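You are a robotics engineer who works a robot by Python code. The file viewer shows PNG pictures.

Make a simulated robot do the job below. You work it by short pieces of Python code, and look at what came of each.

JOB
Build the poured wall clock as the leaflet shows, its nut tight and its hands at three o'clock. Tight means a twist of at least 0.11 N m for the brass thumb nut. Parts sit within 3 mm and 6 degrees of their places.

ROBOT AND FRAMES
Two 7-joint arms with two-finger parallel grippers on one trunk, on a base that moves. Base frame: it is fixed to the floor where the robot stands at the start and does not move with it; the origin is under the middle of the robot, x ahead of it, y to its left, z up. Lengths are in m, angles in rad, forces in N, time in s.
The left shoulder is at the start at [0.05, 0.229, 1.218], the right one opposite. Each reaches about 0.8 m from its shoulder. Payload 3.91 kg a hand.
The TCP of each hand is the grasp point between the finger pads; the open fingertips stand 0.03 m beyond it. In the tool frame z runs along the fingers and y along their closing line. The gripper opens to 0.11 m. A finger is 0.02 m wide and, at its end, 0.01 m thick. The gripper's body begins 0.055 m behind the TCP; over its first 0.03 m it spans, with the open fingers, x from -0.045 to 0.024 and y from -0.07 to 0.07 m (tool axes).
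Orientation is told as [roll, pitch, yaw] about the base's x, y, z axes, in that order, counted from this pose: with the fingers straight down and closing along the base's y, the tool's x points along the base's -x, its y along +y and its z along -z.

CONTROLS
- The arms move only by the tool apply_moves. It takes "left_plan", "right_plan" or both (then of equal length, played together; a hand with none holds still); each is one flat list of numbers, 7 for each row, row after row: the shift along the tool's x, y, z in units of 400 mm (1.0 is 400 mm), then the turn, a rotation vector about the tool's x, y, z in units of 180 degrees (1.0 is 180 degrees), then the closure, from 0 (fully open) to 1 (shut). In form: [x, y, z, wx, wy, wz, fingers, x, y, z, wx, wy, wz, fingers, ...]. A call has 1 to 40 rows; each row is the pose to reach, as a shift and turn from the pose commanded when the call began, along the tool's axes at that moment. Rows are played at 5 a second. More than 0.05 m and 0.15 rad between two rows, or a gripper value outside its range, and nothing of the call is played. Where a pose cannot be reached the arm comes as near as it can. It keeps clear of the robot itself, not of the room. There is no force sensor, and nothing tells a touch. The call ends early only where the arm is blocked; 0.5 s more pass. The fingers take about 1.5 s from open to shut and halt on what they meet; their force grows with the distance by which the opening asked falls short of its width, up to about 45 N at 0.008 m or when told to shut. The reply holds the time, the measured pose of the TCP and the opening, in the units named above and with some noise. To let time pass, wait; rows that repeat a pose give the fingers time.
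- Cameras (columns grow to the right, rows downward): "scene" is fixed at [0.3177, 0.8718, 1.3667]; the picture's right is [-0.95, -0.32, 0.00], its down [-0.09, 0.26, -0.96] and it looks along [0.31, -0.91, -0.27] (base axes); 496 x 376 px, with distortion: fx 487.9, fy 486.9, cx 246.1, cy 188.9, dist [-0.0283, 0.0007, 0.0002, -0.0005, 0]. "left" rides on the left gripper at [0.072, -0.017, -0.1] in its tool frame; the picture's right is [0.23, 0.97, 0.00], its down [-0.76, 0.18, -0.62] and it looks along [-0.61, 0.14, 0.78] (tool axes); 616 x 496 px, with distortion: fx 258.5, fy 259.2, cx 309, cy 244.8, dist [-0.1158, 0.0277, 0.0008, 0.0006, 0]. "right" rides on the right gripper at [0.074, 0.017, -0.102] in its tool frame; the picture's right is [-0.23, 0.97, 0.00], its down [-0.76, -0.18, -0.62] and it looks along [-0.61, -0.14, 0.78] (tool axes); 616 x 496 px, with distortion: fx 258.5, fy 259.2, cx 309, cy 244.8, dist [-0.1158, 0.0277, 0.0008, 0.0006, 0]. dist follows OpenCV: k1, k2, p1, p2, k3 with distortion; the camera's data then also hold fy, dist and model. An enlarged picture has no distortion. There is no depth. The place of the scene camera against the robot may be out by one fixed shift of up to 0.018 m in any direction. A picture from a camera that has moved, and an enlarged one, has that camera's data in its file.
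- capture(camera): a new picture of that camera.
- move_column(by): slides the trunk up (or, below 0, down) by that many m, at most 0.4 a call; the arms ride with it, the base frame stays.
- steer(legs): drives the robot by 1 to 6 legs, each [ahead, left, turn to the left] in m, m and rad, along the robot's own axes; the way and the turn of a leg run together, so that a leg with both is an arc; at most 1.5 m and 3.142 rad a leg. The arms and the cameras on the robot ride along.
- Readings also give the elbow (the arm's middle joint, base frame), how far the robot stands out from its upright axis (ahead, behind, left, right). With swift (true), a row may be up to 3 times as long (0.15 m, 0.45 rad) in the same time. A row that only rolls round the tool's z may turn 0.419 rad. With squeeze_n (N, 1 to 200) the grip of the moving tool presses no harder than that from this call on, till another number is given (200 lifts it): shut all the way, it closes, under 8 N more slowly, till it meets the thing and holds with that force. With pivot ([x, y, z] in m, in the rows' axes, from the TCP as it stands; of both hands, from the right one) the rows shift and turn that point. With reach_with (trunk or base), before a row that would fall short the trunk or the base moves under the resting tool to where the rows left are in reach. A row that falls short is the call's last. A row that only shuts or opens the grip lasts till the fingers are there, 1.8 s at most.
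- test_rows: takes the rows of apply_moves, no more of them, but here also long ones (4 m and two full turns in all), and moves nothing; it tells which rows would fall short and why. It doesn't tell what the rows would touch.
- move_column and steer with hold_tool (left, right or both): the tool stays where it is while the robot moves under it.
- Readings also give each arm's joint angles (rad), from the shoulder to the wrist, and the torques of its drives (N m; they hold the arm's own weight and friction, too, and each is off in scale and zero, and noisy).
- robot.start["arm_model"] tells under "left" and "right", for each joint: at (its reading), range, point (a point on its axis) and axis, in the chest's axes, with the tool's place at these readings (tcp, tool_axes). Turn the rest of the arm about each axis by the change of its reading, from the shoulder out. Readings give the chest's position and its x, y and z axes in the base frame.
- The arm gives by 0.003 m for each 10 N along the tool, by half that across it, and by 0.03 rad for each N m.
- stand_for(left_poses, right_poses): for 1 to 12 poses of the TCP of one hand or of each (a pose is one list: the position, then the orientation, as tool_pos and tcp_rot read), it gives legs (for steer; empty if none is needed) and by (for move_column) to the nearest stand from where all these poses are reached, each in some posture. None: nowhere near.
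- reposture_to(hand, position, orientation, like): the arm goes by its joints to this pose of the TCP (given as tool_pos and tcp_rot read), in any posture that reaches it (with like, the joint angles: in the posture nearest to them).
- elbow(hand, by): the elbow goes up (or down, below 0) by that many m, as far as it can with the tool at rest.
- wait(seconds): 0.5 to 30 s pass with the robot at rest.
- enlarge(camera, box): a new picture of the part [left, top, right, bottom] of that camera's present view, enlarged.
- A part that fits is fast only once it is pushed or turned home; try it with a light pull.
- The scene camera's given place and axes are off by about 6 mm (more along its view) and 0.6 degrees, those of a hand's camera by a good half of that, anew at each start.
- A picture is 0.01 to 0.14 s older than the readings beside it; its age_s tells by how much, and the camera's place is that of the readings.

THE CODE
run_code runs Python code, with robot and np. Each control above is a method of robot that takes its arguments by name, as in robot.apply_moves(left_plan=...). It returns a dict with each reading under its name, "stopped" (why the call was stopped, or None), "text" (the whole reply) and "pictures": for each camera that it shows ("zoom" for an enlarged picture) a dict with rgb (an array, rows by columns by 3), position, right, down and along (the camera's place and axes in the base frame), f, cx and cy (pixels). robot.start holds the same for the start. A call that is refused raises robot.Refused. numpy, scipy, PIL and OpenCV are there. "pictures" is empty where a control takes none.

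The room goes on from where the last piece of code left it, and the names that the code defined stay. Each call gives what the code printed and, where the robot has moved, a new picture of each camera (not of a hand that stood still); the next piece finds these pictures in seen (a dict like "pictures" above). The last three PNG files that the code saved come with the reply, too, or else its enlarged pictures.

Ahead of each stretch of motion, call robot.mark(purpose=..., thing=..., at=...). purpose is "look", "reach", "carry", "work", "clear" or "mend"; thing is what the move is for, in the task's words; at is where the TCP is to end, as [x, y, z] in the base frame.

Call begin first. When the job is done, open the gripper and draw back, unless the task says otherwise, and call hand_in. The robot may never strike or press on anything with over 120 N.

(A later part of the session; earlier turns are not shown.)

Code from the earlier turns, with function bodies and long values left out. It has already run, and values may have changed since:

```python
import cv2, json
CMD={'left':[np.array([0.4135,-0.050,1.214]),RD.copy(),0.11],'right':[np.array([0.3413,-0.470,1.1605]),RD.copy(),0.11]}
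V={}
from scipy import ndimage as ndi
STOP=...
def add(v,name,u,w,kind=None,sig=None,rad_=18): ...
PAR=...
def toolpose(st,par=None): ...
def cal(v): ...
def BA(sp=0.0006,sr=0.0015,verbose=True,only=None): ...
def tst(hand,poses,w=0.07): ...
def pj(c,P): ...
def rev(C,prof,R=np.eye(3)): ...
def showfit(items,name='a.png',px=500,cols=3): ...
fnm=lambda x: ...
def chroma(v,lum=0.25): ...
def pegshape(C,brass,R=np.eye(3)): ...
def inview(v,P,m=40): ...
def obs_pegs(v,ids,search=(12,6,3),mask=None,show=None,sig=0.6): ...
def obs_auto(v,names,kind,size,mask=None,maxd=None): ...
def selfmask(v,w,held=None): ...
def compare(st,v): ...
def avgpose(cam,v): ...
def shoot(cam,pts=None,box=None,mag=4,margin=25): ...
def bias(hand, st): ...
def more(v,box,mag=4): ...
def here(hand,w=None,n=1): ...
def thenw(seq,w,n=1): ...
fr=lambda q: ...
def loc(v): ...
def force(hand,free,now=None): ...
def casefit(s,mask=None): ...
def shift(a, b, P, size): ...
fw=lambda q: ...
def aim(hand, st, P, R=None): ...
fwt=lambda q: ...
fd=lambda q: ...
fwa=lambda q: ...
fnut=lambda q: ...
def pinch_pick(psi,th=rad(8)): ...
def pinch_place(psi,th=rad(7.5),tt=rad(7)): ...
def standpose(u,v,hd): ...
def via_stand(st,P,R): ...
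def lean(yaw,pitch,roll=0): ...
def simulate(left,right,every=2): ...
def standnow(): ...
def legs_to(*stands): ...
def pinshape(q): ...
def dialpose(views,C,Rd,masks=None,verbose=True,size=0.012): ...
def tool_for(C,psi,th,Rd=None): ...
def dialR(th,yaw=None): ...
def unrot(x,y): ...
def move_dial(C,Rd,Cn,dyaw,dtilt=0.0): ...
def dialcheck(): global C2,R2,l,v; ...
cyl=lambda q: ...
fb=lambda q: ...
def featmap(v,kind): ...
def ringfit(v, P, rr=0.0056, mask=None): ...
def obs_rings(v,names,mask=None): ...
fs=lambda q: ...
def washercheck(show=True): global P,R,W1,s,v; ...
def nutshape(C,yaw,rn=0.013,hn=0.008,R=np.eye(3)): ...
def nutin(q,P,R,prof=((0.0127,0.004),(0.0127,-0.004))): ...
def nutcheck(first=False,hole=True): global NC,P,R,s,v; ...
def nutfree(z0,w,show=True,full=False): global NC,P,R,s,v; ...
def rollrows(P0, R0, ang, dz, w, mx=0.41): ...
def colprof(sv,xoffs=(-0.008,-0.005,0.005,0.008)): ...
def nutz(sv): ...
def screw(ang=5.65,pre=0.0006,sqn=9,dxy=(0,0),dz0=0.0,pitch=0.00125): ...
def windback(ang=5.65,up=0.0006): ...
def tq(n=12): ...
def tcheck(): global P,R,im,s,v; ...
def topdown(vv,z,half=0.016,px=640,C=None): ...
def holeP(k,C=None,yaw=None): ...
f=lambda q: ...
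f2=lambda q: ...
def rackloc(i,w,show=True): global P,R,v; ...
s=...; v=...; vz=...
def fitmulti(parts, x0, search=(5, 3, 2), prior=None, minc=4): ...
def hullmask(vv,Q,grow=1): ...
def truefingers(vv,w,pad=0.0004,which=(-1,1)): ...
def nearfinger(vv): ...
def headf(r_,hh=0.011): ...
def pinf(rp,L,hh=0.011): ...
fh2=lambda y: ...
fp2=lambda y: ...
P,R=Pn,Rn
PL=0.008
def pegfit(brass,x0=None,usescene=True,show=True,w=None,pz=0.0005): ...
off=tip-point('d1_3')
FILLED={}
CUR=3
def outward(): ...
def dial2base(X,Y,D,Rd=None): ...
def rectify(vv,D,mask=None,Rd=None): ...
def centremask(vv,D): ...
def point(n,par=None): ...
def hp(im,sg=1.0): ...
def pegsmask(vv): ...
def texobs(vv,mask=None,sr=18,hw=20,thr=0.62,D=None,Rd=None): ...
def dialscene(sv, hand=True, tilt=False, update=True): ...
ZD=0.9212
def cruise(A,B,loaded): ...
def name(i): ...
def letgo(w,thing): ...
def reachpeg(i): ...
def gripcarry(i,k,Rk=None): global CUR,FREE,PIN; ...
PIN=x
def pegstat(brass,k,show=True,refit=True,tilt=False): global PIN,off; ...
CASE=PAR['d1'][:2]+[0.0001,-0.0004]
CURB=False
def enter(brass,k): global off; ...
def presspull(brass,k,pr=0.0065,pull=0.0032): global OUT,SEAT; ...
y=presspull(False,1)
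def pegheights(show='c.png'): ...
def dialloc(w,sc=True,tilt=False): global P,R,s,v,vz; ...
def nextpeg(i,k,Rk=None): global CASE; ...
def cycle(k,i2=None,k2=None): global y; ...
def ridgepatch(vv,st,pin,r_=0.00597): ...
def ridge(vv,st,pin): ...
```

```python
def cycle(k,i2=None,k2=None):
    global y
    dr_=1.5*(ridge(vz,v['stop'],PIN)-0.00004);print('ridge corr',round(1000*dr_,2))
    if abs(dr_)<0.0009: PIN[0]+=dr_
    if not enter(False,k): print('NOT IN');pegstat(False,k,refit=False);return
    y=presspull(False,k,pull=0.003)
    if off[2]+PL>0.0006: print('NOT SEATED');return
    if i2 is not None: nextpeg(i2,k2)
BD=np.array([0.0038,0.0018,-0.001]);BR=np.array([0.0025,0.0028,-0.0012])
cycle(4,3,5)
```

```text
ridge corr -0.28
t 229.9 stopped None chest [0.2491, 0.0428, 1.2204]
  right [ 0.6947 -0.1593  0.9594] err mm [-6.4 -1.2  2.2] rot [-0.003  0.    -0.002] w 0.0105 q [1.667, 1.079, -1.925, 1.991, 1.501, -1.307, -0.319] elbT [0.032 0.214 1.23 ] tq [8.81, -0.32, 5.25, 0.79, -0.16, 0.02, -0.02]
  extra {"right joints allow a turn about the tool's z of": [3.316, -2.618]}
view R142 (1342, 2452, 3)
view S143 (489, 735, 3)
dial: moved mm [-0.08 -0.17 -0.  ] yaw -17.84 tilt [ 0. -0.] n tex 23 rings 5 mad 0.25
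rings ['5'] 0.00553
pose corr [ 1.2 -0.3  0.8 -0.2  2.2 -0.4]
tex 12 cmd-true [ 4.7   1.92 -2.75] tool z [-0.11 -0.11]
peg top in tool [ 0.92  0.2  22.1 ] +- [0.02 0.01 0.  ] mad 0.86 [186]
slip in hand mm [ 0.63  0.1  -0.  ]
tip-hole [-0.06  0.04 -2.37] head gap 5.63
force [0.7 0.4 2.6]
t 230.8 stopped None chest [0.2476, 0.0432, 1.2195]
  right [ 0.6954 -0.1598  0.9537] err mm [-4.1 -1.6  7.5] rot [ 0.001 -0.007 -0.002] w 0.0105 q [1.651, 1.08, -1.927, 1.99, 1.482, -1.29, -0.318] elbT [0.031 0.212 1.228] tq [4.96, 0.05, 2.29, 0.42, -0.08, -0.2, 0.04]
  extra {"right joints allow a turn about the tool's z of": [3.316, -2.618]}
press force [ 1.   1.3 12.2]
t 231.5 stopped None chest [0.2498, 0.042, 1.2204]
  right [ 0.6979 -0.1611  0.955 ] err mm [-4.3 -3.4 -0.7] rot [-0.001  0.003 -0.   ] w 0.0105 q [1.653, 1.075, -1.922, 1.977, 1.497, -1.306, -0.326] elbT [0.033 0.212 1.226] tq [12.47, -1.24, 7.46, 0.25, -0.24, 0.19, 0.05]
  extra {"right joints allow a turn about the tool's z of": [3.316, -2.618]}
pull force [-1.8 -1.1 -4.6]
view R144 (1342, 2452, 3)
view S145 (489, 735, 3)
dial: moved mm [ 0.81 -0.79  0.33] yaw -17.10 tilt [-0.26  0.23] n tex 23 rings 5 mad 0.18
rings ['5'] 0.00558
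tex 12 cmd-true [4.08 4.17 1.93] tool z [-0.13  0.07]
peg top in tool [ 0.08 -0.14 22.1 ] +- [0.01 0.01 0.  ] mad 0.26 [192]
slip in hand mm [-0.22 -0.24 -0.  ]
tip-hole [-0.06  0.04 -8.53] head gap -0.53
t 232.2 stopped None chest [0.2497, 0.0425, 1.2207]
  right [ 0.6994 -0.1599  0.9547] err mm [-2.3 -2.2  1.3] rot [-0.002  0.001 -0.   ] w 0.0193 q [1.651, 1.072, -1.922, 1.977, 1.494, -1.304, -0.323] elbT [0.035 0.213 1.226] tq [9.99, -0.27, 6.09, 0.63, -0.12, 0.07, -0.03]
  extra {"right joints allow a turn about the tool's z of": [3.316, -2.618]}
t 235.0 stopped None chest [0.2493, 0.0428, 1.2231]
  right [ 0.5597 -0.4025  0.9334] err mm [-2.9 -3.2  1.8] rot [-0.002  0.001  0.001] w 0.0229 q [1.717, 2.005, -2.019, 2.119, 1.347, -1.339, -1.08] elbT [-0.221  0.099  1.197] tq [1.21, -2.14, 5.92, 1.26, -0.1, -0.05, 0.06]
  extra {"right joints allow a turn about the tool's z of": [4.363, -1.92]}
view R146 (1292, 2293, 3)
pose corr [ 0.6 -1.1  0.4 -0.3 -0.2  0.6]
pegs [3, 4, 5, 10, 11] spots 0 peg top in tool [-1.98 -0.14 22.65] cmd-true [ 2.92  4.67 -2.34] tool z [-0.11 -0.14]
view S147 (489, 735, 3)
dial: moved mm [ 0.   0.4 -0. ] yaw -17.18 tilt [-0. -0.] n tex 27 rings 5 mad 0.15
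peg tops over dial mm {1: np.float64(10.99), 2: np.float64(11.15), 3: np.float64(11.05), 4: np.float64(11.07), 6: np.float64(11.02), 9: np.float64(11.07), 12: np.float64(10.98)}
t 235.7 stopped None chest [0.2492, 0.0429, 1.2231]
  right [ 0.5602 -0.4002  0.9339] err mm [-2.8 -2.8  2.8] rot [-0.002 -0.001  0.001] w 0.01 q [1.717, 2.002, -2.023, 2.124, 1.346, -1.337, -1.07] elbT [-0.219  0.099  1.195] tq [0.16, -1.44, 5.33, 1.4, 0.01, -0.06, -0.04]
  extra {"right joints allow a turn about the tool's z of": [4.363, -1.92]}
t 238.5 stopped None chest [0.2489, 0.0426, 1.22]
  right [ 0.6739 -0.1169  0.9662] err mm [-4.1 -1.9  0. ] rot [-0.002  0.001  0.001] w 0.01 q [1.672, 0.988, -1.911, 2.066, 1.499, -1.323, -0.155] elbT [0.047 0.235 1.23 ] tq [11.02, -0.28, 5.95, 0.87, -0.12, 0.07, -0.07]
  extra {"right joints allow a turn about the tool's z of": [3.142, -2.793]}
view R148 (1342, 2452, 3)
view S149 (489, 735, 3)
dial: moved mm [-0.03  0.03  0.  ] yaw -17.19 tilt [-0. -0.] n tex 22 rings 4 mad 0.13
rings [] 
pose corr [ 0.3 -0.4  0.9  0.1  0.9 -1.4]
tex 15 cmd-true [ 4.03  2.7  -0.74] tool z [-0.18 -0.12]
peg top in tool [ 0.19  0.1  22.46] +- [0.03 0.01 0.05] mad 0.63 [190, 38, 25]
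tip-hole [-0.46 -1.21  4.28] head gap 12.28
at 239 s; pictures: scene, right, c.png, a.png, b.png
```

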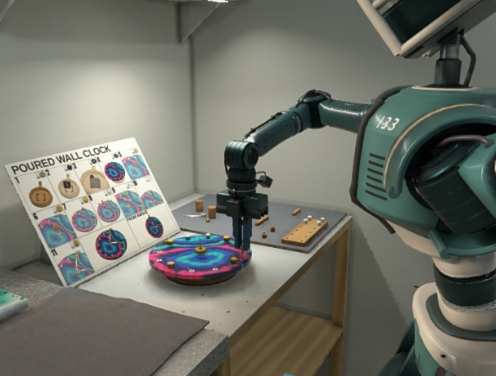

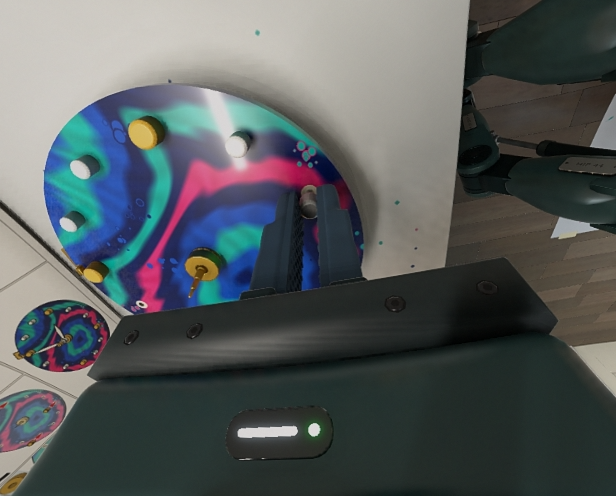

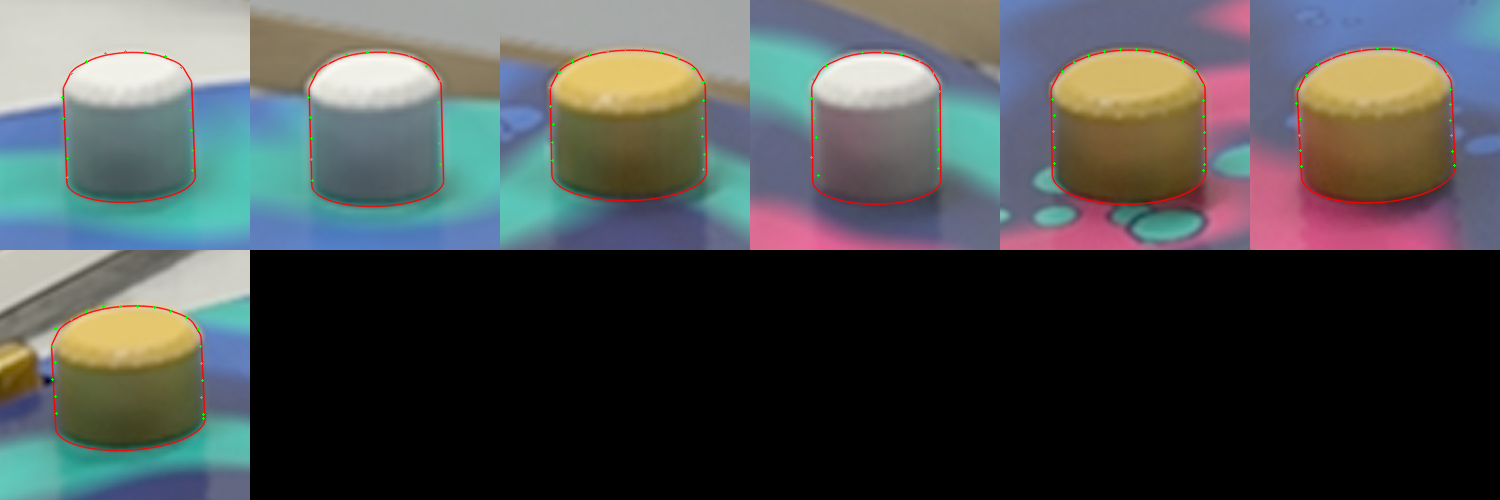

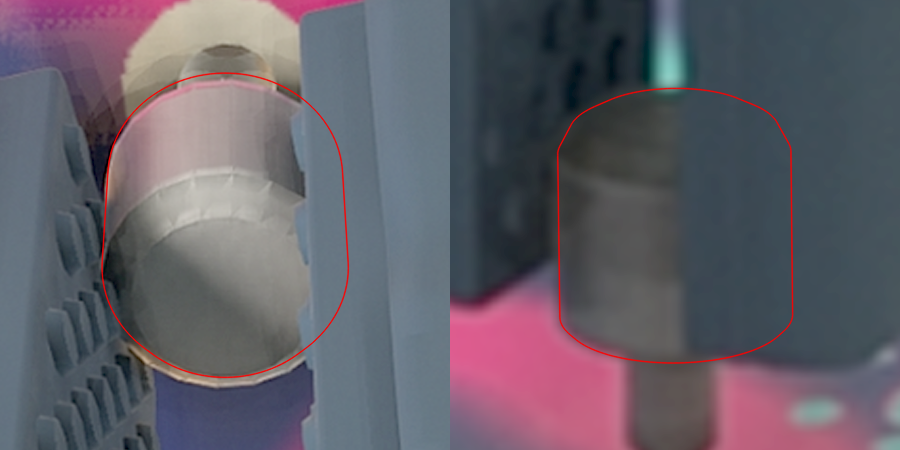

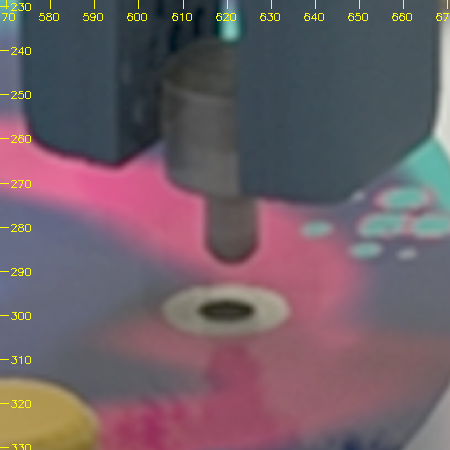

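```python
def cycle(k,i2=None,k2=None):
    global y
    dr_=2.2*(ridge(vz,v['stop'],PIN)-0.00004);print('ridge corr',round(1000*dr_,2))
    if abs(dr_)<0.0009: PIN[0]+=dr_
    if not enter(False,k): print('NOT IN');pegstat(False,k,refit=False);return
    y=presspull(False,k,pull=0.0028)
    if off[2]+PL>0.0006: print('NOT SEATED');return
    if i2 is not None: nextpeg(i2,k2)
BR=np.array([0.0027,0.0032,-0.0014]);BD=np.array([0.0038,0.0021,-0.0007])
cycle(5,10,7)
```

```text
ridge corr -0.69
t 239.2 stopped None chest [0.2485, 0.0426, 1.2208]
  right [ 0.6753 -0.1164  0.9609] err mm [-3.  -1.9  2.5] rot [-0.003  0.006 -0.001] w 0.01 q [1.656, 0.981, -1.915, 2.054, 1.491, -1.312, -0.159] elbT [0.052 0.237 1.228] tq [10.75, -1.02, 5.85, -0.27, -0.45, 0.24, -0.04]
  extra {"right joints allow a turn about the tool's z of": [3.142, -2.793]}
view R150 (1342, 2452, 3)
view S151 (489, 735, 3)
dial: moved mm [ 0.34 -0.09  0.  ] yaw -17.06 tilt [-0. -0.] n tex 23 rings 4 mad 0.24
rings [] 
pose corr [ 0.4  0.1  0.4  0.   1.6 -1.3]
tex 15 cmd-true [ 3.55  2.54 -2.35] tool z [-0.39 -0.15]
peg top in tool [ 0.21  0.17 22.46] +- [0.01 0.01 0.  ] mad 0.66 [188]
slip in hand mm [0.71 0.07 0.  ]
tip-hole [-0.07  0.46 -1.89] head gap 6.11
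force [-3.7 -1.7  2.7]
t 240.2 stopped None chest [0.248, 0.043, 1.221]
  right [ 0.6751 -0.1174  0.9534] err mm [-1.7 -2.2  6.8] rot [ 0.001 -0.004 -0.   ] w 0.01 q [1.639, 0.983, -1.918, 2.054, 1.466, -1.293, -0.154] elbT [0.051 0.237 1.225] tq [5.33, -0.47, 2.17, -0.31, -0.49, 0.2, 0.04]
  extra {"right joints allow a turn about the tool's z of": [3.142, -2.793]}
press force [-2.5 -1.1 16.5]
t 241.1 stopped None chest [0.2507, 0.042, 1.2212]
  right [ 0.6764 -0.1179  0.9542] err mm [-3.  -3.5 -1.7] rot [-0.003  0.005 -0.   ] w 0.01 q [1.646, 0.979, -1.92, 2.049, 1.477, -1.3, -0.161] elbT [0.048 0.236 1.227] tq [12.37, -0.8, 7.48, -0.01, -0.33, 0.12, -0.03]
  extra {"right joints allow a turn about the tool's z of": [3.142, -2.793]}
pull force [-3.  -1.2 -3.4]
view R152 (1342, 2452, 3)
view S153 (489, 735, 3)
dial: moved mm [ 0.96 -0.4   0.38] yaw -16.53 tilt [-0.06  0.26] n tex 21 rings 4 mad 0.14
rings [] 
tex 15 cmd-true [3.75 4.15 1.16] tool z [-0.12 -0.01]
peg top in tool [-1.09 -0.38 22.46] +- [0.01 0.01 0.  ] mad 0.54 [183]
slip in hand mm [-0.59 -0.49 -0.  ]
tip-hole [-0.18  0.34 -7.96] head gap 0.04
t 241.8 stopped None chest [0.2506, 0.0422, 1.2215]
  right [ 0.6753 -0.117   0.9549] err mm [-3.6 -2.5  1.1] rot [-0.004  0.003 -0.002] w 0.0191 q [1.642, 0.976, -1.92, 2.047, 1.473, -1.299, -0.155] elbT [0.051 0.241 1.228] tq [10.6, -0.47, 5.95, 0.86, -0.11, -0.01, 0.02]
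  extra {"right joints allow a turn about the tool's z of": [3.142, -2.793]}
t 244.8 stopped None chest [0.2494, 0.0424, 1.2233]
  right [ 0.5926 -0.4401  0.9311] err mm [-4.8 -1.7 -0.3] rot [-0.001 -0.001 -0.001] w 0.0222 q [1.74, 1.916, -2.023, 1.923, 1.41, -1.314, -1.196] elbT [-0.191  0.099  1.2  ] tq [1.46, -2.3, 6.26, 1.27, -0.13, -0.01, 0.06]
  extra {"right joints allow a turn about the tool's z of": [4.189, -1.745]}
view R154 (1292, 2293, 3)
pose corr [ 1.  -1.1  0.6  0.1  0.1  0.3]
pegs [4, 5, 10, 11] spots 0 peg top in tool [ 0.06 -1.12 20.3 ] cmd-true [ 3.83  2.93 -0.18] tool z [ 0.12 -0.08]
view S155 (489, 735, 3)
dial: moved mm [ 0.13  0.3  -0.  ] yaw -16.79 tilt [-0. -0.] n tex 25 rings 4 mad 0.13
peg tops over dial mm {1: np.float64(11.03), 2: np.float64(11.15), 3: np.float64(11.08), 4: np.float64(11.1), 5: np.float64(11.05), 6: np.float64(11.03), 9: np.float64(11.09), 12: np.float64(11.01)}
t 245.4 stopped None chest [0.2492, 0.0423, 1.2233]
  right [ 0.5942 -0.4401  0.9317] err mm [-4.3 -1.5 -1.6] rot [-0.001  0.    -0.001] w 0.0104 q [1.74, 1.911, -2.018, 1.918, 1.415, -1.321, -1.196] elbT [-0.188  0.099  1.196] tq [2.69, -2.95, 6.82, 0.6, -0.16, 0.32, 0.0]
  extra {"right joints allow a turn about the tool's z of": [4.189, -1.745]}
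t 248.8 stopped None chest [0.2494, 0.0418, 1.2193]
  right [ 0.7018 -0.0236  0.9658] err mm [-6.  -1.7 -0.7] rot [ 0.001 -0.001 -0.001] w 0.0104 q [1.653, 0.66, -1.876, 1.852, 1.562, -1.309, -0.051] elbT [0.093 0.328 1.233] tq [13.1, -0.34, 6.26, 0.14, -0.13, 0.01, 0.02]
  extra {"right joints allow a turn about the tool's z of": [2.967, -2.793]}
view R156 (1342, 2452, 3)
view S157 (489, 735, 3)
dial: moved mm [ 0.01 -0.04  0.  ] yaw -16.76 tilt [-0. -0.] n tex 22 rings 3 mad 0.12
rings ['10', '11'] 0.00555
pose corr [ 0.1  0.5  0.5 -1.  -0.6  0.5]
tex 20 cmd-true [ 5.85  1.8  -0.03] tool z [ 0.1 -0.1]
peg top in tool [ 0.12  0.11 21.95] +- [0.03 0.01 0.05] mad 0.67 [188, 35, 25]
tip-hole [-2.07  0.21  4.38] head gap 12.38
at 249 s; pictures: scene, right, c.png, a.png, b.png
```

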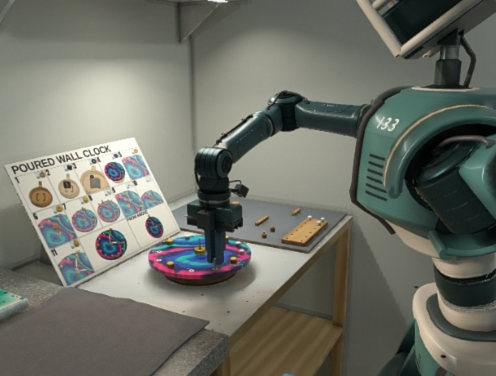

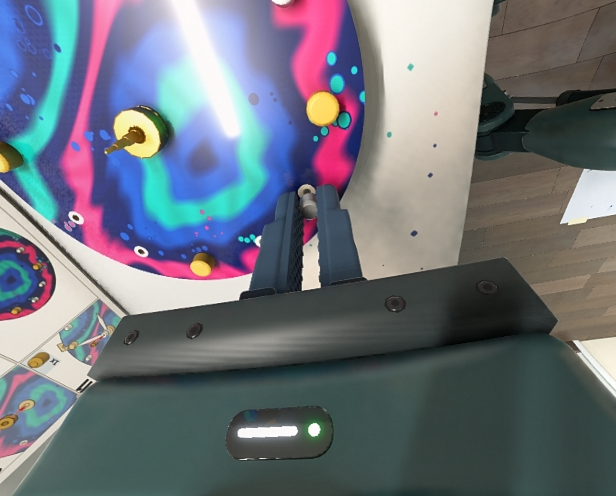

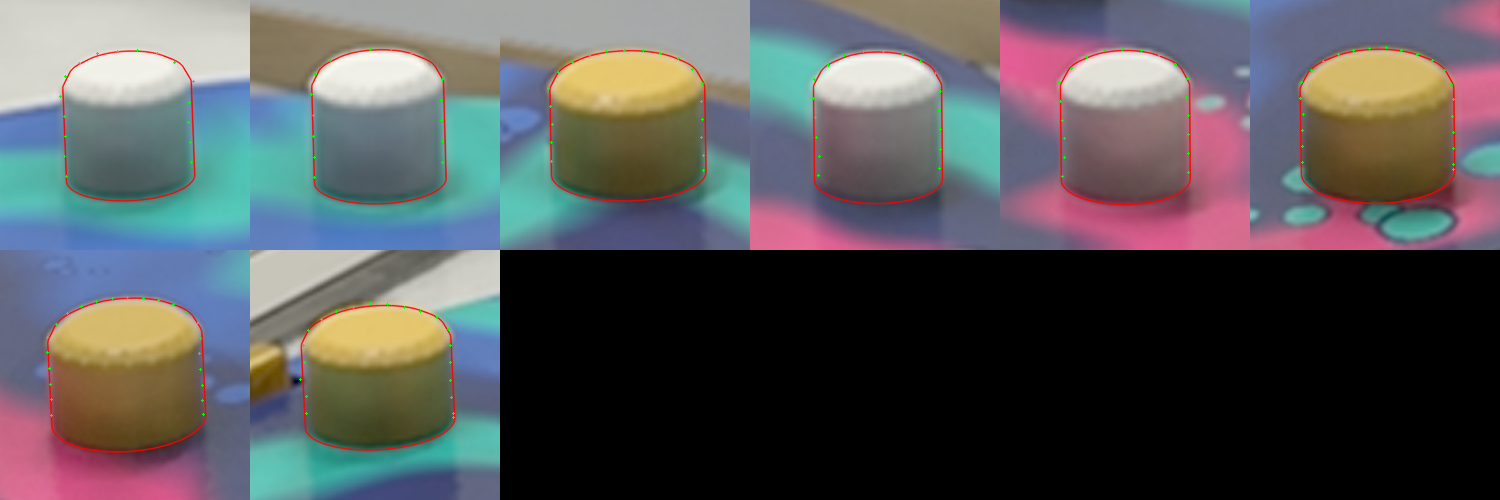

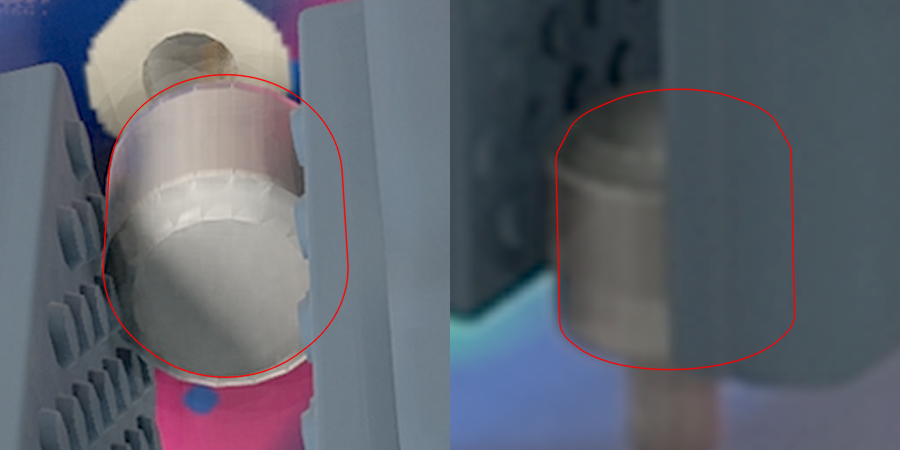

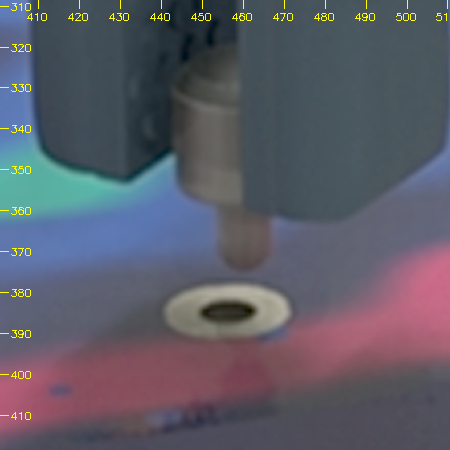

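```python
def cycle(k,i2=None,k2=None):
    global y
    dr_=1.5*(ridge(vz,v['stop'],PIN)-0.00004);print('ridge corr',round(1000*dr_,2))
    if abs(dr_)<0.0009: PIN[0]+=dr_
    if not enter(False,k): print('NOT IN');pegstat(False,k,refit=False);return
    y=presspull(False,k,pull=0.003)
    if off[2]+PL>0.0006: print('NOT SEATED');return
    if i2 is not None: nextpeg(i2,k2)
BR=np.array([0.003,0.0032,-0.0008]);BD=np.array([0.0045,0.0021,-0.0003])
cycle(7,4,8)
```

```text
ridge corr -0.55
t 249.5 stopped None chest [0.2491, 0.0419, 1.2193]
  right [ 0.7048 -0.0251  0.9607] err mm [-5.  -2.5  2.1] rot [-0.001 -0.001 -0.001] w 0.0104 q [1.641, 0.658, -1.88, 1.838, 1.552, -1.3, -0.061] elbT [0.092 0.329 1.232] tq [12.43, -0.42, 5.84, -0.03, -0.28, 0.07, 0.03]
  extra {"right joints allow a turn about the tool's z of": [2.967, -2.793]}
view R158 (1342, 2452, 3)
view S159 (489, 735, 3)
dial: moved mm [ 0.73 -0.73  0.  ] yaw -16.87 tilt [-0. -0.] n tex 21 rings 3 mad 0.18
rings ['10', '11'] 0.00557
pose corr [ 0.2  0.4 -0.  -0.8  0.1 -0.6]
tex 19 cmd-true [ 5.01  2.07 -1.73] tool z [ 0.09 -0.11]
peg top in tool [-0.69 -0.23 21.95] +- [0.01 0.01 0.  ] mad 0.34 [191]
slip in hand mm [-0.27 -0.34 -0.  ]
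tip-hole [-0.04  0.32 -1.8 ] head gap 6.20
force [-0.6 -0.4  2. ]
t 250.5 stopped None chest [0.2475, 0.043, 1.2192]
  right [ 0.7049 -0.0252  0.9538] err mm [-3.4 -1.6  7.7] rot [ 0.004 -0.007  0.001] w 0.0104 q [1.623, 0.658, -1.883, 1.834, 1.531, -1.286, -0.058] elbT [0.091 0.33  1.226] tq [6.99, -0.05, 2.06, 0.1, -0.29, 0.18, 0.03]
  extra {"right joints allow a turn about the tool's z of": [2.967, -2.793]}
press force [-0.2  0.  15.3]
t 251.4 stopped None chest [0.2491, 0.043, 1.2188]
  right [ 0.7061 -0.0249  0.9539] err mm [-4.6 -2.7 -1.7] rot [0.001 0.001 0.002] w 0.0104 q [1.625, 0.658, -1.88, 1.831, 1.541, -1.293, -0.065] elbT [0.091 0.33  1.226] tq [15.24, -0.13, 7.28, -0.62, -0.34, -0.27, 0.05]
  extra {"right joints allow a turn about the tool's z of": [2.967, -2.793]}
pull force [-1.7  0.6 -4.4]
view R160 (1342, 2452, 3)
view S161 (489, 735, 3)
dial: moved mm [ 0.53 -0.3   0.21] yaw -16.92 tilt [0.09 0.05] n tex 21 rings 3 mad 0.13
rings ['10', '11'] 0.00555
tex 19 cmd-true [5.38 2.72 2.02] tool z [ 0.07 -0.2 ]
peg top in tool [-0.61 -0.18 21.95] +- [0.01 0.01 0.  ] mad 0.41 [191]
slip in hand mm [-0.19 -0.29  0.  ]
tip-hole [-0.05  0.31 -8.62] head gap -0.62
t 252.1 stopped None chest [0.249, 0.0429, 1.219]
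  right [ 0.7065 -0.0254  0.9537] err mm [-3.8 -3.   0.4] rot [ 0.001 -0.001  0.002] w 0.0191 q [1.623, 0.658, -1.88, 1.827, 1.538, -1.293, -0.066] elbT [0.09  0.325 1.228] tq [13.14, 0.01, 6.27, 0.37, -0.1, 0.02, 0.01]
  extra {"right joints allow a turn about the tool's z of": [2.967, -2.793]}
t 255.5 stopped None chest [0.2499, 0.0431, 1.2226]
  right [ 0.5547 -0.4364  0.9347] err mm [-3.4 -3.9  2.7] rot [-0.005  0.003  0.002] w 0.0224 q [1.742, 2.054, -2.004, 2.04, 1.363, -1.36, -1.208] elbT [-0.233  0.102  1.192] tq [-0.03, -1.47, 5.94, 1.47, -0.17, 0.05, 0.04]
  extra {"right joints allow a turn about the tool's z of": [4.363, -1.745]}
view R162 (1292, 2293, 3)
pose corr [ 0.4 -0.9 -0.2 -0.2 -0.1  0.4]
pegs [4, 5, 11] spots 0 peg top in tool [-1.92  0.43 23.02] cmd-true [ 2.86  5.05 -2.32] tool z [-0.07 -0.29]
view S163 (489, 735, 3)
dial: moved mm [ 0.4 -0.1  0. ] yaw -17.14 tilt [-0. -0.] n tex 25 rings 3 mad 0.15
peg tops over dial mm {1: np.float64(11.02), 2: np.float64(11.12), 3: np.float64(11.07), 4: np.float64(11.08), 5: np.float64(11.03), 6: np.float64(11.02), 7: np.float64(10.96), 9: np.float64(11.07), 12: np.float64(11.06)}
t 256.2 stopped None chest [0.2499, 0.043, 1.2226]
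  right [ 0.5551 -0.4339  0.9329] err mm [-2.9 -3.3  1.7] rot [-0.005  0.003  0.002] w 0.0102 q [1.74, 2.051, -2.004, 2.047, 1.361, -1.36, -1.199] elbT [-0.233  0.098  1.189] tq [0.09, -1.63, 5.96, 0.87, -0.06, -0.03, -0.06]
  extra {"right joints allow a turn about the tool's z of": [4.363, -1.745]}
t 259.8 stopped None chest [0.2493, 0.0428, 1.2239]
  right [ 0.7503 -0.0015  0.969 ] err mm [-5.1 -2.5  2.1] rot [-0.005  0.003 -0.   ] w 0.0102 q [1.623, 0.543, -1.847, 1.607, 1.607, -1.326, -0.182] elbT [0.1   0.365 1.233] tq [14.75, 0.07, 6.38, 0.18, -0.12, 0.06, 0.03]
  extra {"right joints allow a turn about the tool's z of": [3.142, -2.793]}
view R164 (1342, 2452, 3)
view S165 (489, 735, 3)
dial: moved mm [ 0.03 -0.04 -0.  ] yaw -17.18 tilt [ 0. -0.] n tex 10 rings 2 mad 0.12
rings ['10', '11'] 0.00557
pose corr [ 0.5 -0.9  0.2 -0.6 -0.6 -0.7]
tex 19 cmd-true [ 4.35  3.88 -2.37] tool z [-0.06 -0.34]
peg top in tool [-1.15 -0.37 22.04] +- [0.05 0.02 0.07] mad 0.80 [147, 40, 15]
tip-hole [ 0.57 -0.93  7.02] head gap 15.02
at 260 s; pictures: scene, right, c.png, a.png, b.png
```

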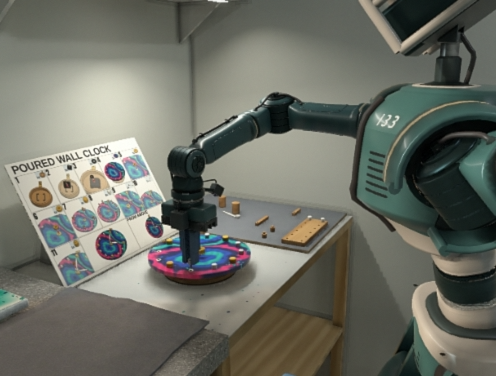

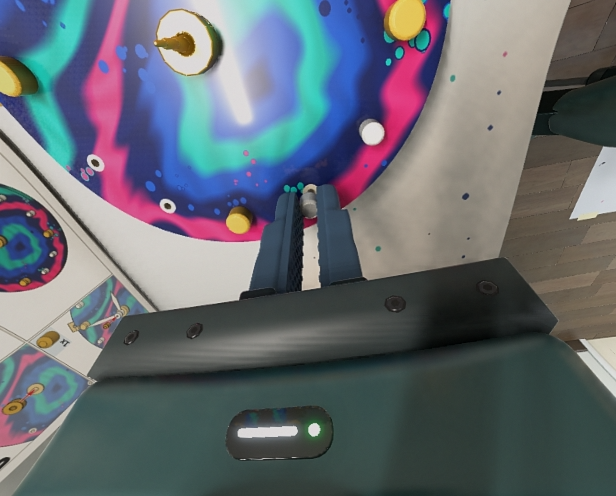

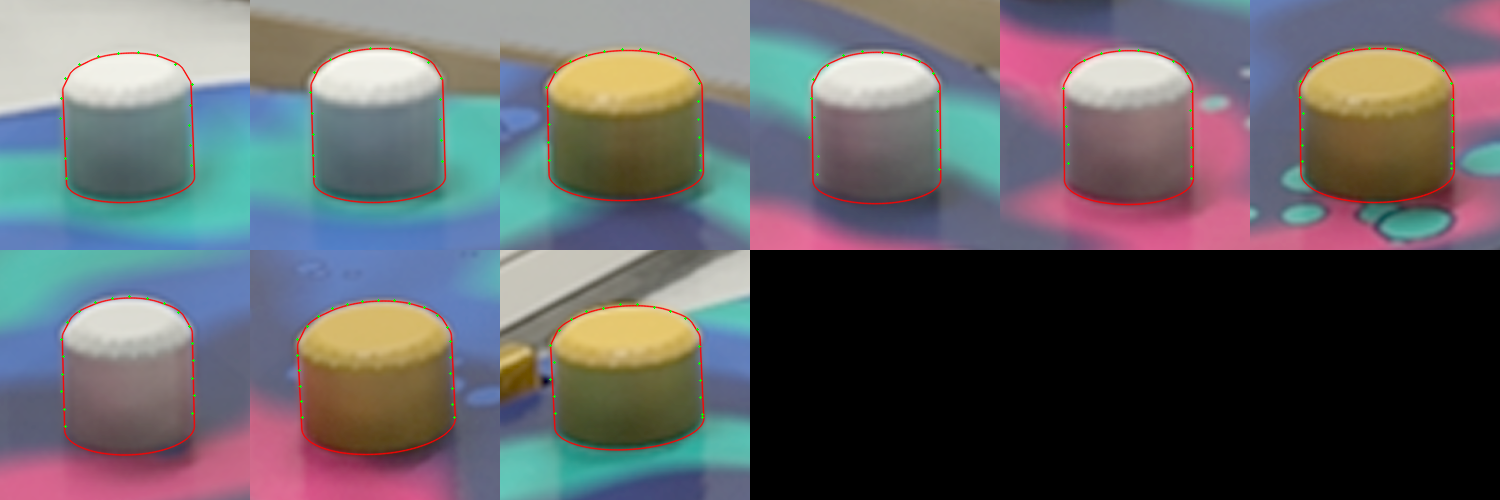

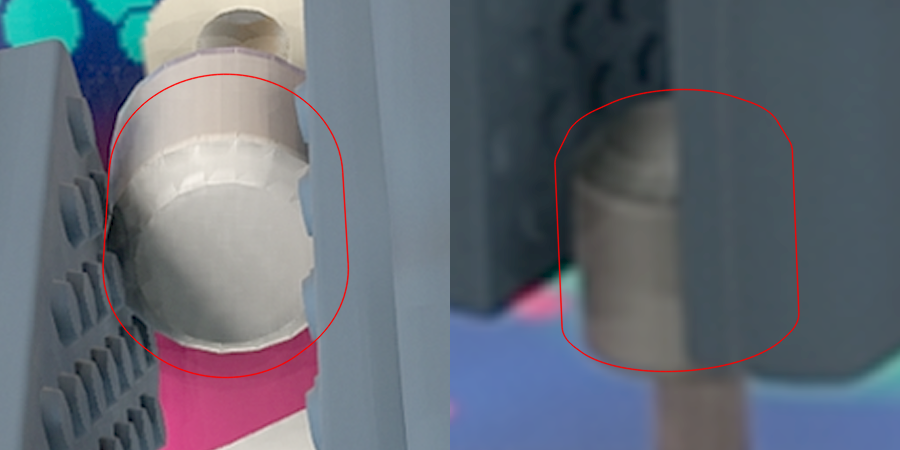

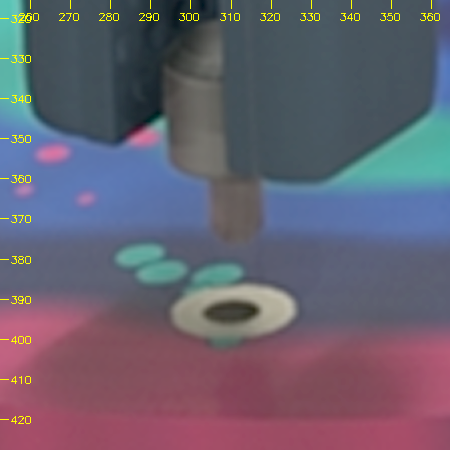

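```python
def whitefit(k,x0=0.0003,z0=0.0222):
    global PIN,off
    r_=0.00597;fh=lambda q:headf(r_)(np.r_[q,0]);fp=lambda q:pinf(0.00213,PL)(np.r_[q,0])
    x=np.array([x0,0,z0]);mz=truefingers(vz,0.0097,which=nearfinger(vz));ms=truefingers(s,0.0104,which=nearfinger(s))
    for rnd in range(2):
        for j in range(3): x[0]+=ridge(vz,v['stop'],x)-0.00004
        parts=[(vz,fh,mz,None),(s,fh,ms,None),(s,fp,ms|hullmask(s,fh(x),2),None)]
        x,E,sd,mad=fitmulti(parts,x,search=(2,1.5),prior=[0.001,0.0001,0.001])
    print('peg top in tool',np.round(1000*x,2),'mad %.2f'%mad,'ridge',round(1000*ridge(vz,v['stop'],x),2))
    showfit([(p_[0],p_[1](x),e_) for p_,e_ in zip(parts,E)],'a.png',px=450);PIN=x
    off=P+R@(PIN+[0,0,0.011+PL])-point('d1_%d'%k);print('tip-hole',np.round(1000*off,2))
whitefit(8)
```

```text
peg top in tool [-0.09 -0.03 22.63] mad 0.36 ridge 0.13
tip-hole [ 0.06 -1.92  6.44]
at 260 s; pictures: a.png
```

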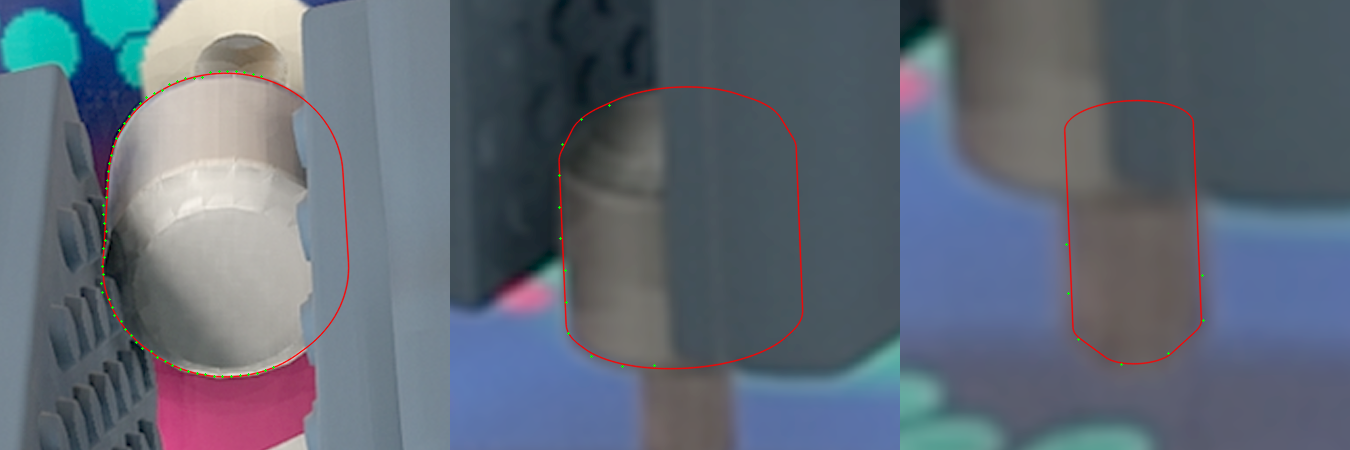

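```python
def cycle(k,i2=None,k2=None):
    global y
    if not enter(False,k): print('NOT IN');pegstat(False,k,refit=False);return
    y=presspull(False,k,pull=0.003)
    if off[2]+PL>0.0006: print('NOT SEATED');return
    if i2 is not None: nextpeg(i2,k2);whitefit(k2,0.0)
BR=np.array([0.003,0.0035,-0.001]);BD=np.array([0.0042,0.0028,-0.0005])
cycle(8,11,10)
```

```text
t 260.6 stopped None chest [0.2489, 0.0428, 1.224]
  right [ 0.7507 -0.0004  0.9595] err mm [-4.6 -3.3  2.5] rot [-0.005  0.001 -0.   ] w 0.0102 q [1.606, 0.532, -1.852, 1.593, 1.593, -1.312, -0.182] elbT [0.102 0.368 1.229] tq [12.74, -0.26, 5.75, -0.35, -0.06, 0.33, -0.03]
  extra {"right joints allow a turn about the tool's z of": [3.142, -2.793]}
view R166 (1342, 2452, 3)
view S167 (489, 735, 3)
dial: moved mm [-0.01  0.53  0.  ] yaw -17.43 tilt [-0. -0.] n tex 9 rings 2 mad 0.12
rings ['10', '11'] 0.00557
pose corr [ 0.2 -0.3  0.2  0.3 -0.  -1.4]
tex 17 cmd-true [ 4.    3.28 -3.75] tool z [ 0.05 -0.31]
peg top in tool [ 0.31  0.13 21.99] +- [0.06 0.02 0.11] mad 0.25 [189]
slip in hand mm [ 0.39  0.15 -0.64]
tip-hole [ 0.03 -0.   -2.11] head gap 5.89
force [-2.2 -1.5  4.2]
t 261.5 stopped None chest [0.2469, 0.0434, 1.224]
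  right [0.7507 0.0003 0.9536] err mm [-3.1 -2.   6.9] rot [-0.007 -0.001  0.002] w 0.0102 q [1.592, 0.527, -1.854, 1.585, 1.581, -1.306, -0.18] elbT [0.1   0.369 1.225] tq [8.12, -2.17, 3.32, 0.11, -0.14, 1.11, 0.03]
  extra {"right joints allow a turn about the tool's z of": [3.142, -2.793]}
press force [-2.9 -6.2 16.1]
t 262.2 stopped None chest [0.2501, 0.0436, 1.2243]
  right [0.7538 0.0013 0.9547] err mm [-2.4 -2.4 -1.5] rot [-0.006 -0.    -0.001] w 0.0102 q [1.592, 0.529, -1.848, 1.583, 1.587, -1.307, -0.183] elbT [0.1   0.369 1.225] tq [15.63, -0.28, 7.93, 0.35, -0.1, 0.37, -0.03]
  extra {"right joints allow a turn about the tool's z of": [3.142, -2.793]}
pull force [-0.2 -1.3 -2.8]
view R168 (1342, 2452, 3)
view S169 (489, 735, 3)
dial: moved mm [ 0.67  0.51 -0.17] yaw -17.98 tilt [0.08 0.01] n tex 10 rings 2 mad 0.18
rings ['10', '11'] 0.00558
tex 17 cmd-true [3.22 3.38 1.55] tool z [-0.05 -0.29]
peg top in tool [-0.95 -0.32 22.63] +- [0.01 0.01 0.  ] mad 0.60 [175]
slip in hand mm [-0.86 -0.3  -0.  ]
tip-hole [ 0.03 -0.   -8.15] head gap -0.15
t 262.9 stopped None chest [0.2498, 0.0436, 1.2246]
  right [0.7537 0.0014 0.9542] err mm [-2.  -2.1  0.3] rot [-0.    -0.001  0.002] w 0.0195 q [1.588, 0.529, -1.847, 1.581, 1.583, -1.304, -0.185] elbT [0.098 0.366 1.224] tq [14.38, 0.36, 6.4, 0.06, -0.07, 0.01, -0.03]
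  extra {"right joints allow a turn about the tool's z of": [3.142, -2.793]}
t 266.7 stopped None chest [0.2497, 0.0427, 1.2217]
  right [ 0.5894 -0.4742  0.9346] err mm [-3.3 -2.5  2.8] rot [-0.004 -0.     0.001] w 0.0233 q [1.773, 1.948, -2.014, 1.831, 1.426, -1.347, -1.318] elbT [-0.201  0.099  1.191] tq [1.27, -2.73, 6.33, 1.04, -0.17, 0.02, 0.04]
  extra {"right joints allow a turn about the tool's z of": [4.363, -1.571]}
view R170 (1292, 2293, 3)
pose corr [ 0.2 -0.6  0.1 -0.   0.  -0. ]
pegs [5, 11] spots 0 peg top in tool [-1.14  0.1  23.08] cmd-true [ 3.05  4.52 -2.57] tool z [-0.07 -0.28]
view S171 (489, 735, 3)
dial: moved mm [-0.06  0.51 -0.  ] yaw -18.10 tilt [ 0. -0.] n tex 19 rings 2 mad 0.13
peg tops over dial mm {1: np.float64(11.01), 2: np.float64(11.12), 3: np.float64(11.05), 4: np.float64(11.06), 5: np.float64(11.02), 6: np.float64(11.0), 7: np.float64(10.95), 8: np.float64(10.87), 9: np.float64(11.03), 12: np.float64(11.03)}
t 267.4 stopped None chest [0.2497, 0.0427, 1.2217]
  right [ 0.5904 -0.4735  0.9336] err mm [-2.4 -2.9  2.7] rot [-0.008 -0.001 -0.   ] w 0.0103 q [1.773, 1.944, -2.018, 1.833, 1.424, -1.344, -1.312] elbT [-0.202  0.099  1.195] tq [1.6, -2.85, 6.48, 0.83, -0.07, 0.03, -0.01]
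  extra {"right joints allow a turn about the tool's z of": [4.363, -1.571]}
t 271.2 stopped None chest [0.249, 0.0434, 1.2191]
  right [ 0.8468 -0.0308  0.9666] err mm [-3.5 -4.  -0.1] rot [-0.008 -0.001  0.001] w 0.0103 q [1.597, 0.449, -1.84, 1.157, 1.695, -1.353, -0.545] elbT [0.102 0.394 1.221] tq [16.37, 0.36, 5.71, -0.57, -0.16, 0.09, -0.03]
  extra {"right joints allow a turn about the tool's z of": [3.491, -2.443]}
view R172 (1342, 2452, 3)
view S173 (489, 735, 3)
dial: moved mm [0.01 0.05 0.  ] yaw -18.08 tilt [-0. -0.] n tex 17 rings 0 mad 0.11
rings ['11'] 0.00552
pose corr [ 0.3 -0.2  0.9  1.5  1.2 -0.2]
tex 15 cmd-true [ 3.54  4.14 -0.27] tool z [-0.17 -0.35]
peg top in tool [-0.2  -0.14 21.26] +- [0.07 0.02 0.11] mad 0.79 [145, 31, 14]
tip-hole [ 0.72 -1.48  5.51] head gap 13.51
peg top in tool [ 0.39  0.04 21.87] mad 0.30 ridge 0.15
tip-hole [ 0.44 -2.03  4.91]
at 271 s; pictures: scene, right, c.png, b.png, a.png
```

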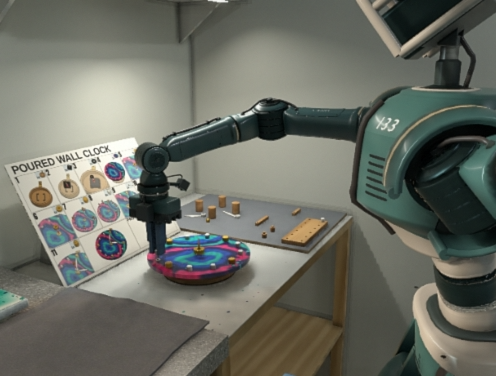

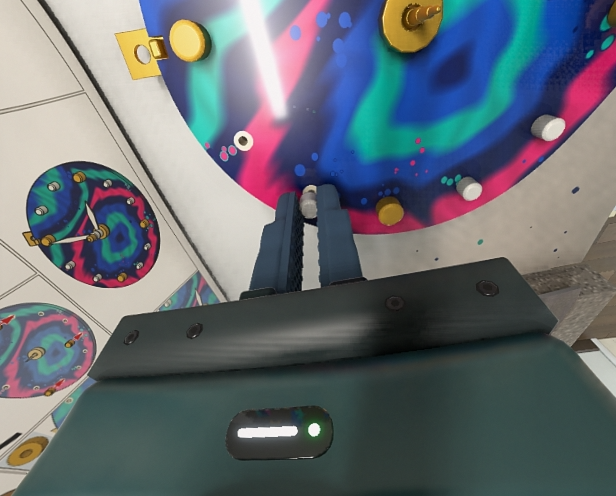

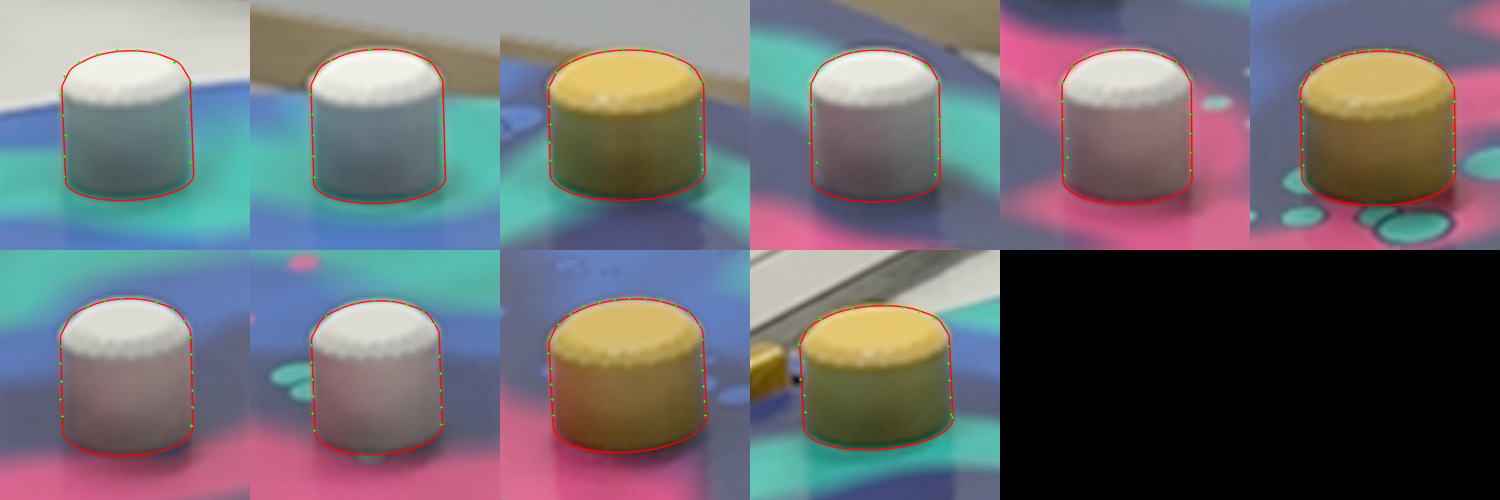

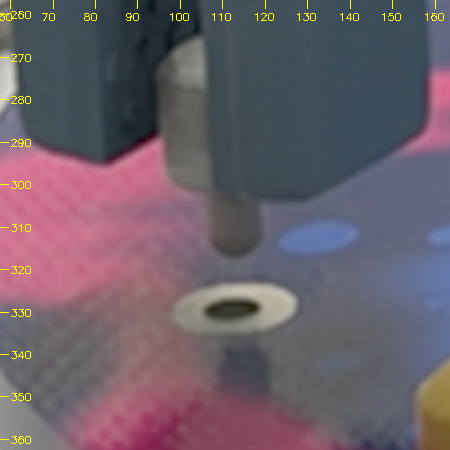

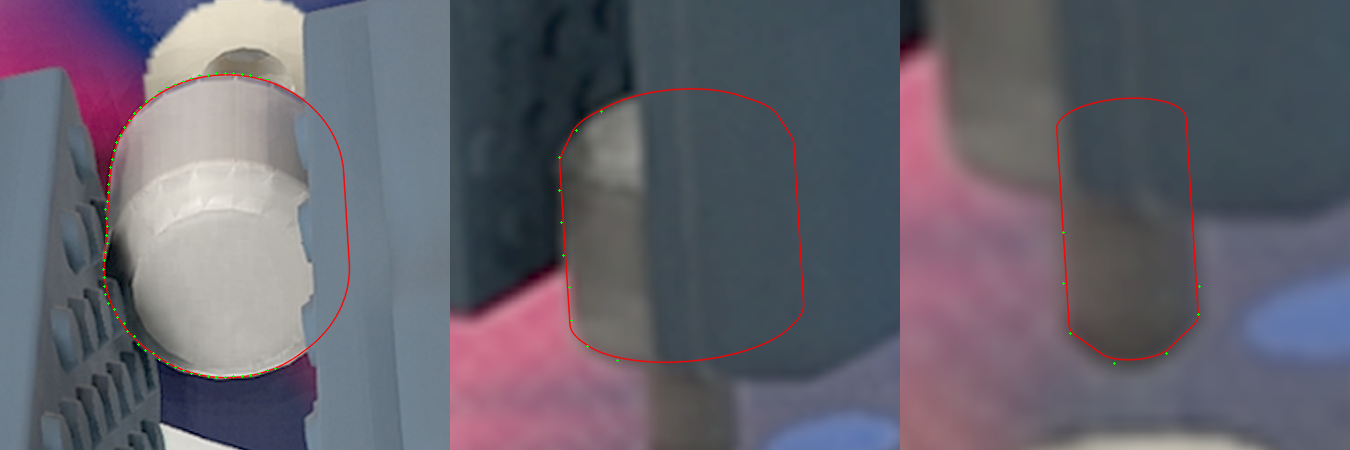

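```python
BR=np.array([0.003,0.0042,-0.0018]);BD=np.array([0.004,0.0033,-0.0003])
cycle(10,5,11)
```

```text
t 272.0 stopped None chest [0.2487, 0.0434, 1.2191]
  right [ 0.8462 -0.0296  0.9589] err mm [-3.6 -4.8  0.6] rot [-0.005 -0.002 -0.   ] w 0.0103 q [1.585, 0.443, -1.84, 1.155, 1.688, -1.34, -0.539] elbT [0.104 0.394 1.217] tq [14.56, -0.68, 5.43, -0.44, 0.04, -0.01, -0.04]
  extra {"right joints allow a turn about the tool's z of": [3.491, -2.443]}
view R174 (1342, 2452, 3)
view S175 (489, 735, 3)
dial: moved mm [-0.48 -0.23 -0.  ] yaw -17.92 tilt [-0.  0.] n tex 16 rings 0 mad 0.15
rings ['11'] 0.00553
pose corr [ 0.1 -0.1  0.8  1.   0.6 -0.3]
tex 15 cmd-true [ 4.18  4.54 -2.23] tool z [ 0.01 -0.26]
peg top in tool [-0.62 -0.28 21.87] +- [0.02 0.01 0.  ] mad 0.62 [153]
slip in hand mm [-1.02 -0.32 -0.  ]
tip-hole [ 0.16 -0.32 -1.54] head gap 6.46
force [-0.3 -1.5  2.4]
t 272.9 stopped None chest [0.2487, 0.0435, 1.2191]
  right [ 0.8446 -0.0281  0.9527] err mm [-3.5 -3.2  6.7] rot [-0.009 -0.004 -0.003] w 0.0103 q [1.569, 0.438, -1.84, 1.147, 1.676, -1.33, -0.538] elbT [0.099 0.396 1.212] tq [9.08, -1.37, 2.89, 1.02, 0.42, 0.47, 0.02]
  extra {"right joints allow a turn about the tool's z of": [3.491, -2.443]}
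press force [ 1.4 -3.3 13.4]
t 273.6 stopped None chest [0.2496, 0.043, 1.2187]
  right [ 0.8473 -0.0279  0.9544] err mm [-3.3 -4.1 -1.1] rot [-0.01   0.005  0.002] w 0.0103 q [1.569, 0.433, -1.834, 1.136, 1.681, -1.342, -0.545] elbT [0.103 0.398 1.214] tq [18.82, -0.91, 7.14, -1.06, -0.13, 0.4, -0.02]
  extra {"right joints allow a turn about the tool's z of": [3.491, -2.443]}
pull force [-2.4 -2.4 -3.7]
view R176 (1342, 2452, 3)
view S177 (489, 735, 3)
dial: moved mm [ 1.56  0.62 -0.25] yaw -17.74 tilt [ 0.03 -0.09] n tex 16 rings 0 mad 0.13
rings ['11'] 0.00554
tex 15 cmd-true [3.4  4.62 1.16] tool z [-0.33 -0.34]
peg top in tool [-0.7  -0.3  21.87] +- [0.01 0.01 0.  ] mad 0.65 [178]
slip in hand mm [-1.09 -0.35  0.  ]
tip-hole [ 0.13 -0.3  -7.76] head gap 0.24
t 274.4 stopped None chest [0.2496, 0.0431, 1.219]
  right [ 0.8471 -0.0252  0.9546] err mm [-3.  -1.3  1.4] rot [-0.004 -0.005 -0.001] w 0.0194 q [1.569, 0.435, -1.833, 1.145, 1.672, -1.332, -0.536] elbT [0.103 0.398 1.214] tq [16.39, 0.37, 5.75, -0.27, -0.06, 0.05, -0.01]
  extra {"right joints allow a turn about the tool's z of": [3.491, -2.443]}
t 278.3 stopped None chest [0.2484, 0.0433, 1.2197]
  right [ 0.5497 -0.4682  0.9334] err mm [-3.4 -3.   2.4] rot [0.002 0.004 0.002] w 0.0234 q [1.773, 2.084, -1.997, 1.951, 1.384, -1.382, -1.332] elbT [-0.241  0.102  1.186] tq [-0.09, -1.87, 6.1, 1.37, -0.14, 0.07, 0.05]
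  extra {"right joints allow a turn about the tool's z of": [4.363, -1.571]}
view R178 (1292, 2293, 3)
pose corr [ 0.9 -0.9 -0.3 -0.  -0.   0. ]
pegs [5] spots 0 peg top in tool [ 0.5   0.07 21.52] cmd-true [ 2.77  3.74 -1.8 ] tool z [-0.22  0.05]
view S179 (489, 735, 3)
dial: moved mm [ 0.3   1.19 -0.  ] yaw -17.70 tilt [-0. -0.] n tex 18 rings 1 mad 0.13
peg tops over dial mm {1: np.float64(11.04), 2: np.float64(11.14), 3: np.float64(11.07), 4: np.float64(11.06), 5: np.float64(11.04), 6: np.float64(11.02), 7: np.float64(10.99), 8: np.float64(10.9), 9: np.float64(11.09), 10: np.float64(11.0), 12: np.float64(11.1)}
t 279.2 stopped None chest [0.2484, 0.0434, 1.2198]
  right [ 0.55   -0.4686  0.9332] err mm [-3.  -2.9  1.5] rot [0.002 0.004 0.002] w 0.0105 q [1.773, 2.084, -1.995, 1.95, 1.386, -1.384, -1.333] elbT [-0.241  0.102  1.186] tq [-0.41, -2.59, 6.02, 1.37, -0.18, 0.08, 0.04]
  extra {"right joints allow a turn about the tool's z of": [4.363, -1.571]}
t 282.8 stopped None chest [0.2499, 0.0422, 1.2213]
  right [ 0.8721 -0.0703  0.9682] err mm [-2.1 -1.1  1.3] rot [-0.001  0.002  0.002] w 0.0105 q [1.585, 0.476, -1.848, 1.045, 1.721, -1.346, -0.686] elbT [0.1   0.386 1.221] tq [17.11, 0.19, 5.66, -0.43, -0.14, 0.04, -0.03]
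  extra {"right joints allow a turn about the tool's z of": [3.665, -2.269]}
view R180 (1342, 2452, 3)
view S181 (489, 735, 3)
dial: moved mm [0.01 0.01 0.  ] yaw -17.68 tilt [-0. -0.] n tex 17 rings 0 mad 0.12
rings [] 
pose corr [ 0.4  0.2  0.4  0.8  0.4 -0.4]
tex 18 cmd-true [ 2.17  0.42 -0.64] tool z [-0.16  0.  ]
peg top in tool [ 0.37  0.   21.83] +- [0.04 0.02 0.07] mad 0.37 [191, 27, 23]
tip-hole [1.65 2.49 5.51] head gap 13.51
peg top in tool [ 0.37 -0.02 21.75] mad 0.28 ridge 0.03
tip-hole [1.67 2.48 5.59]
at 283 s; pictures: scene, right, c.png, b.png, a.png
```

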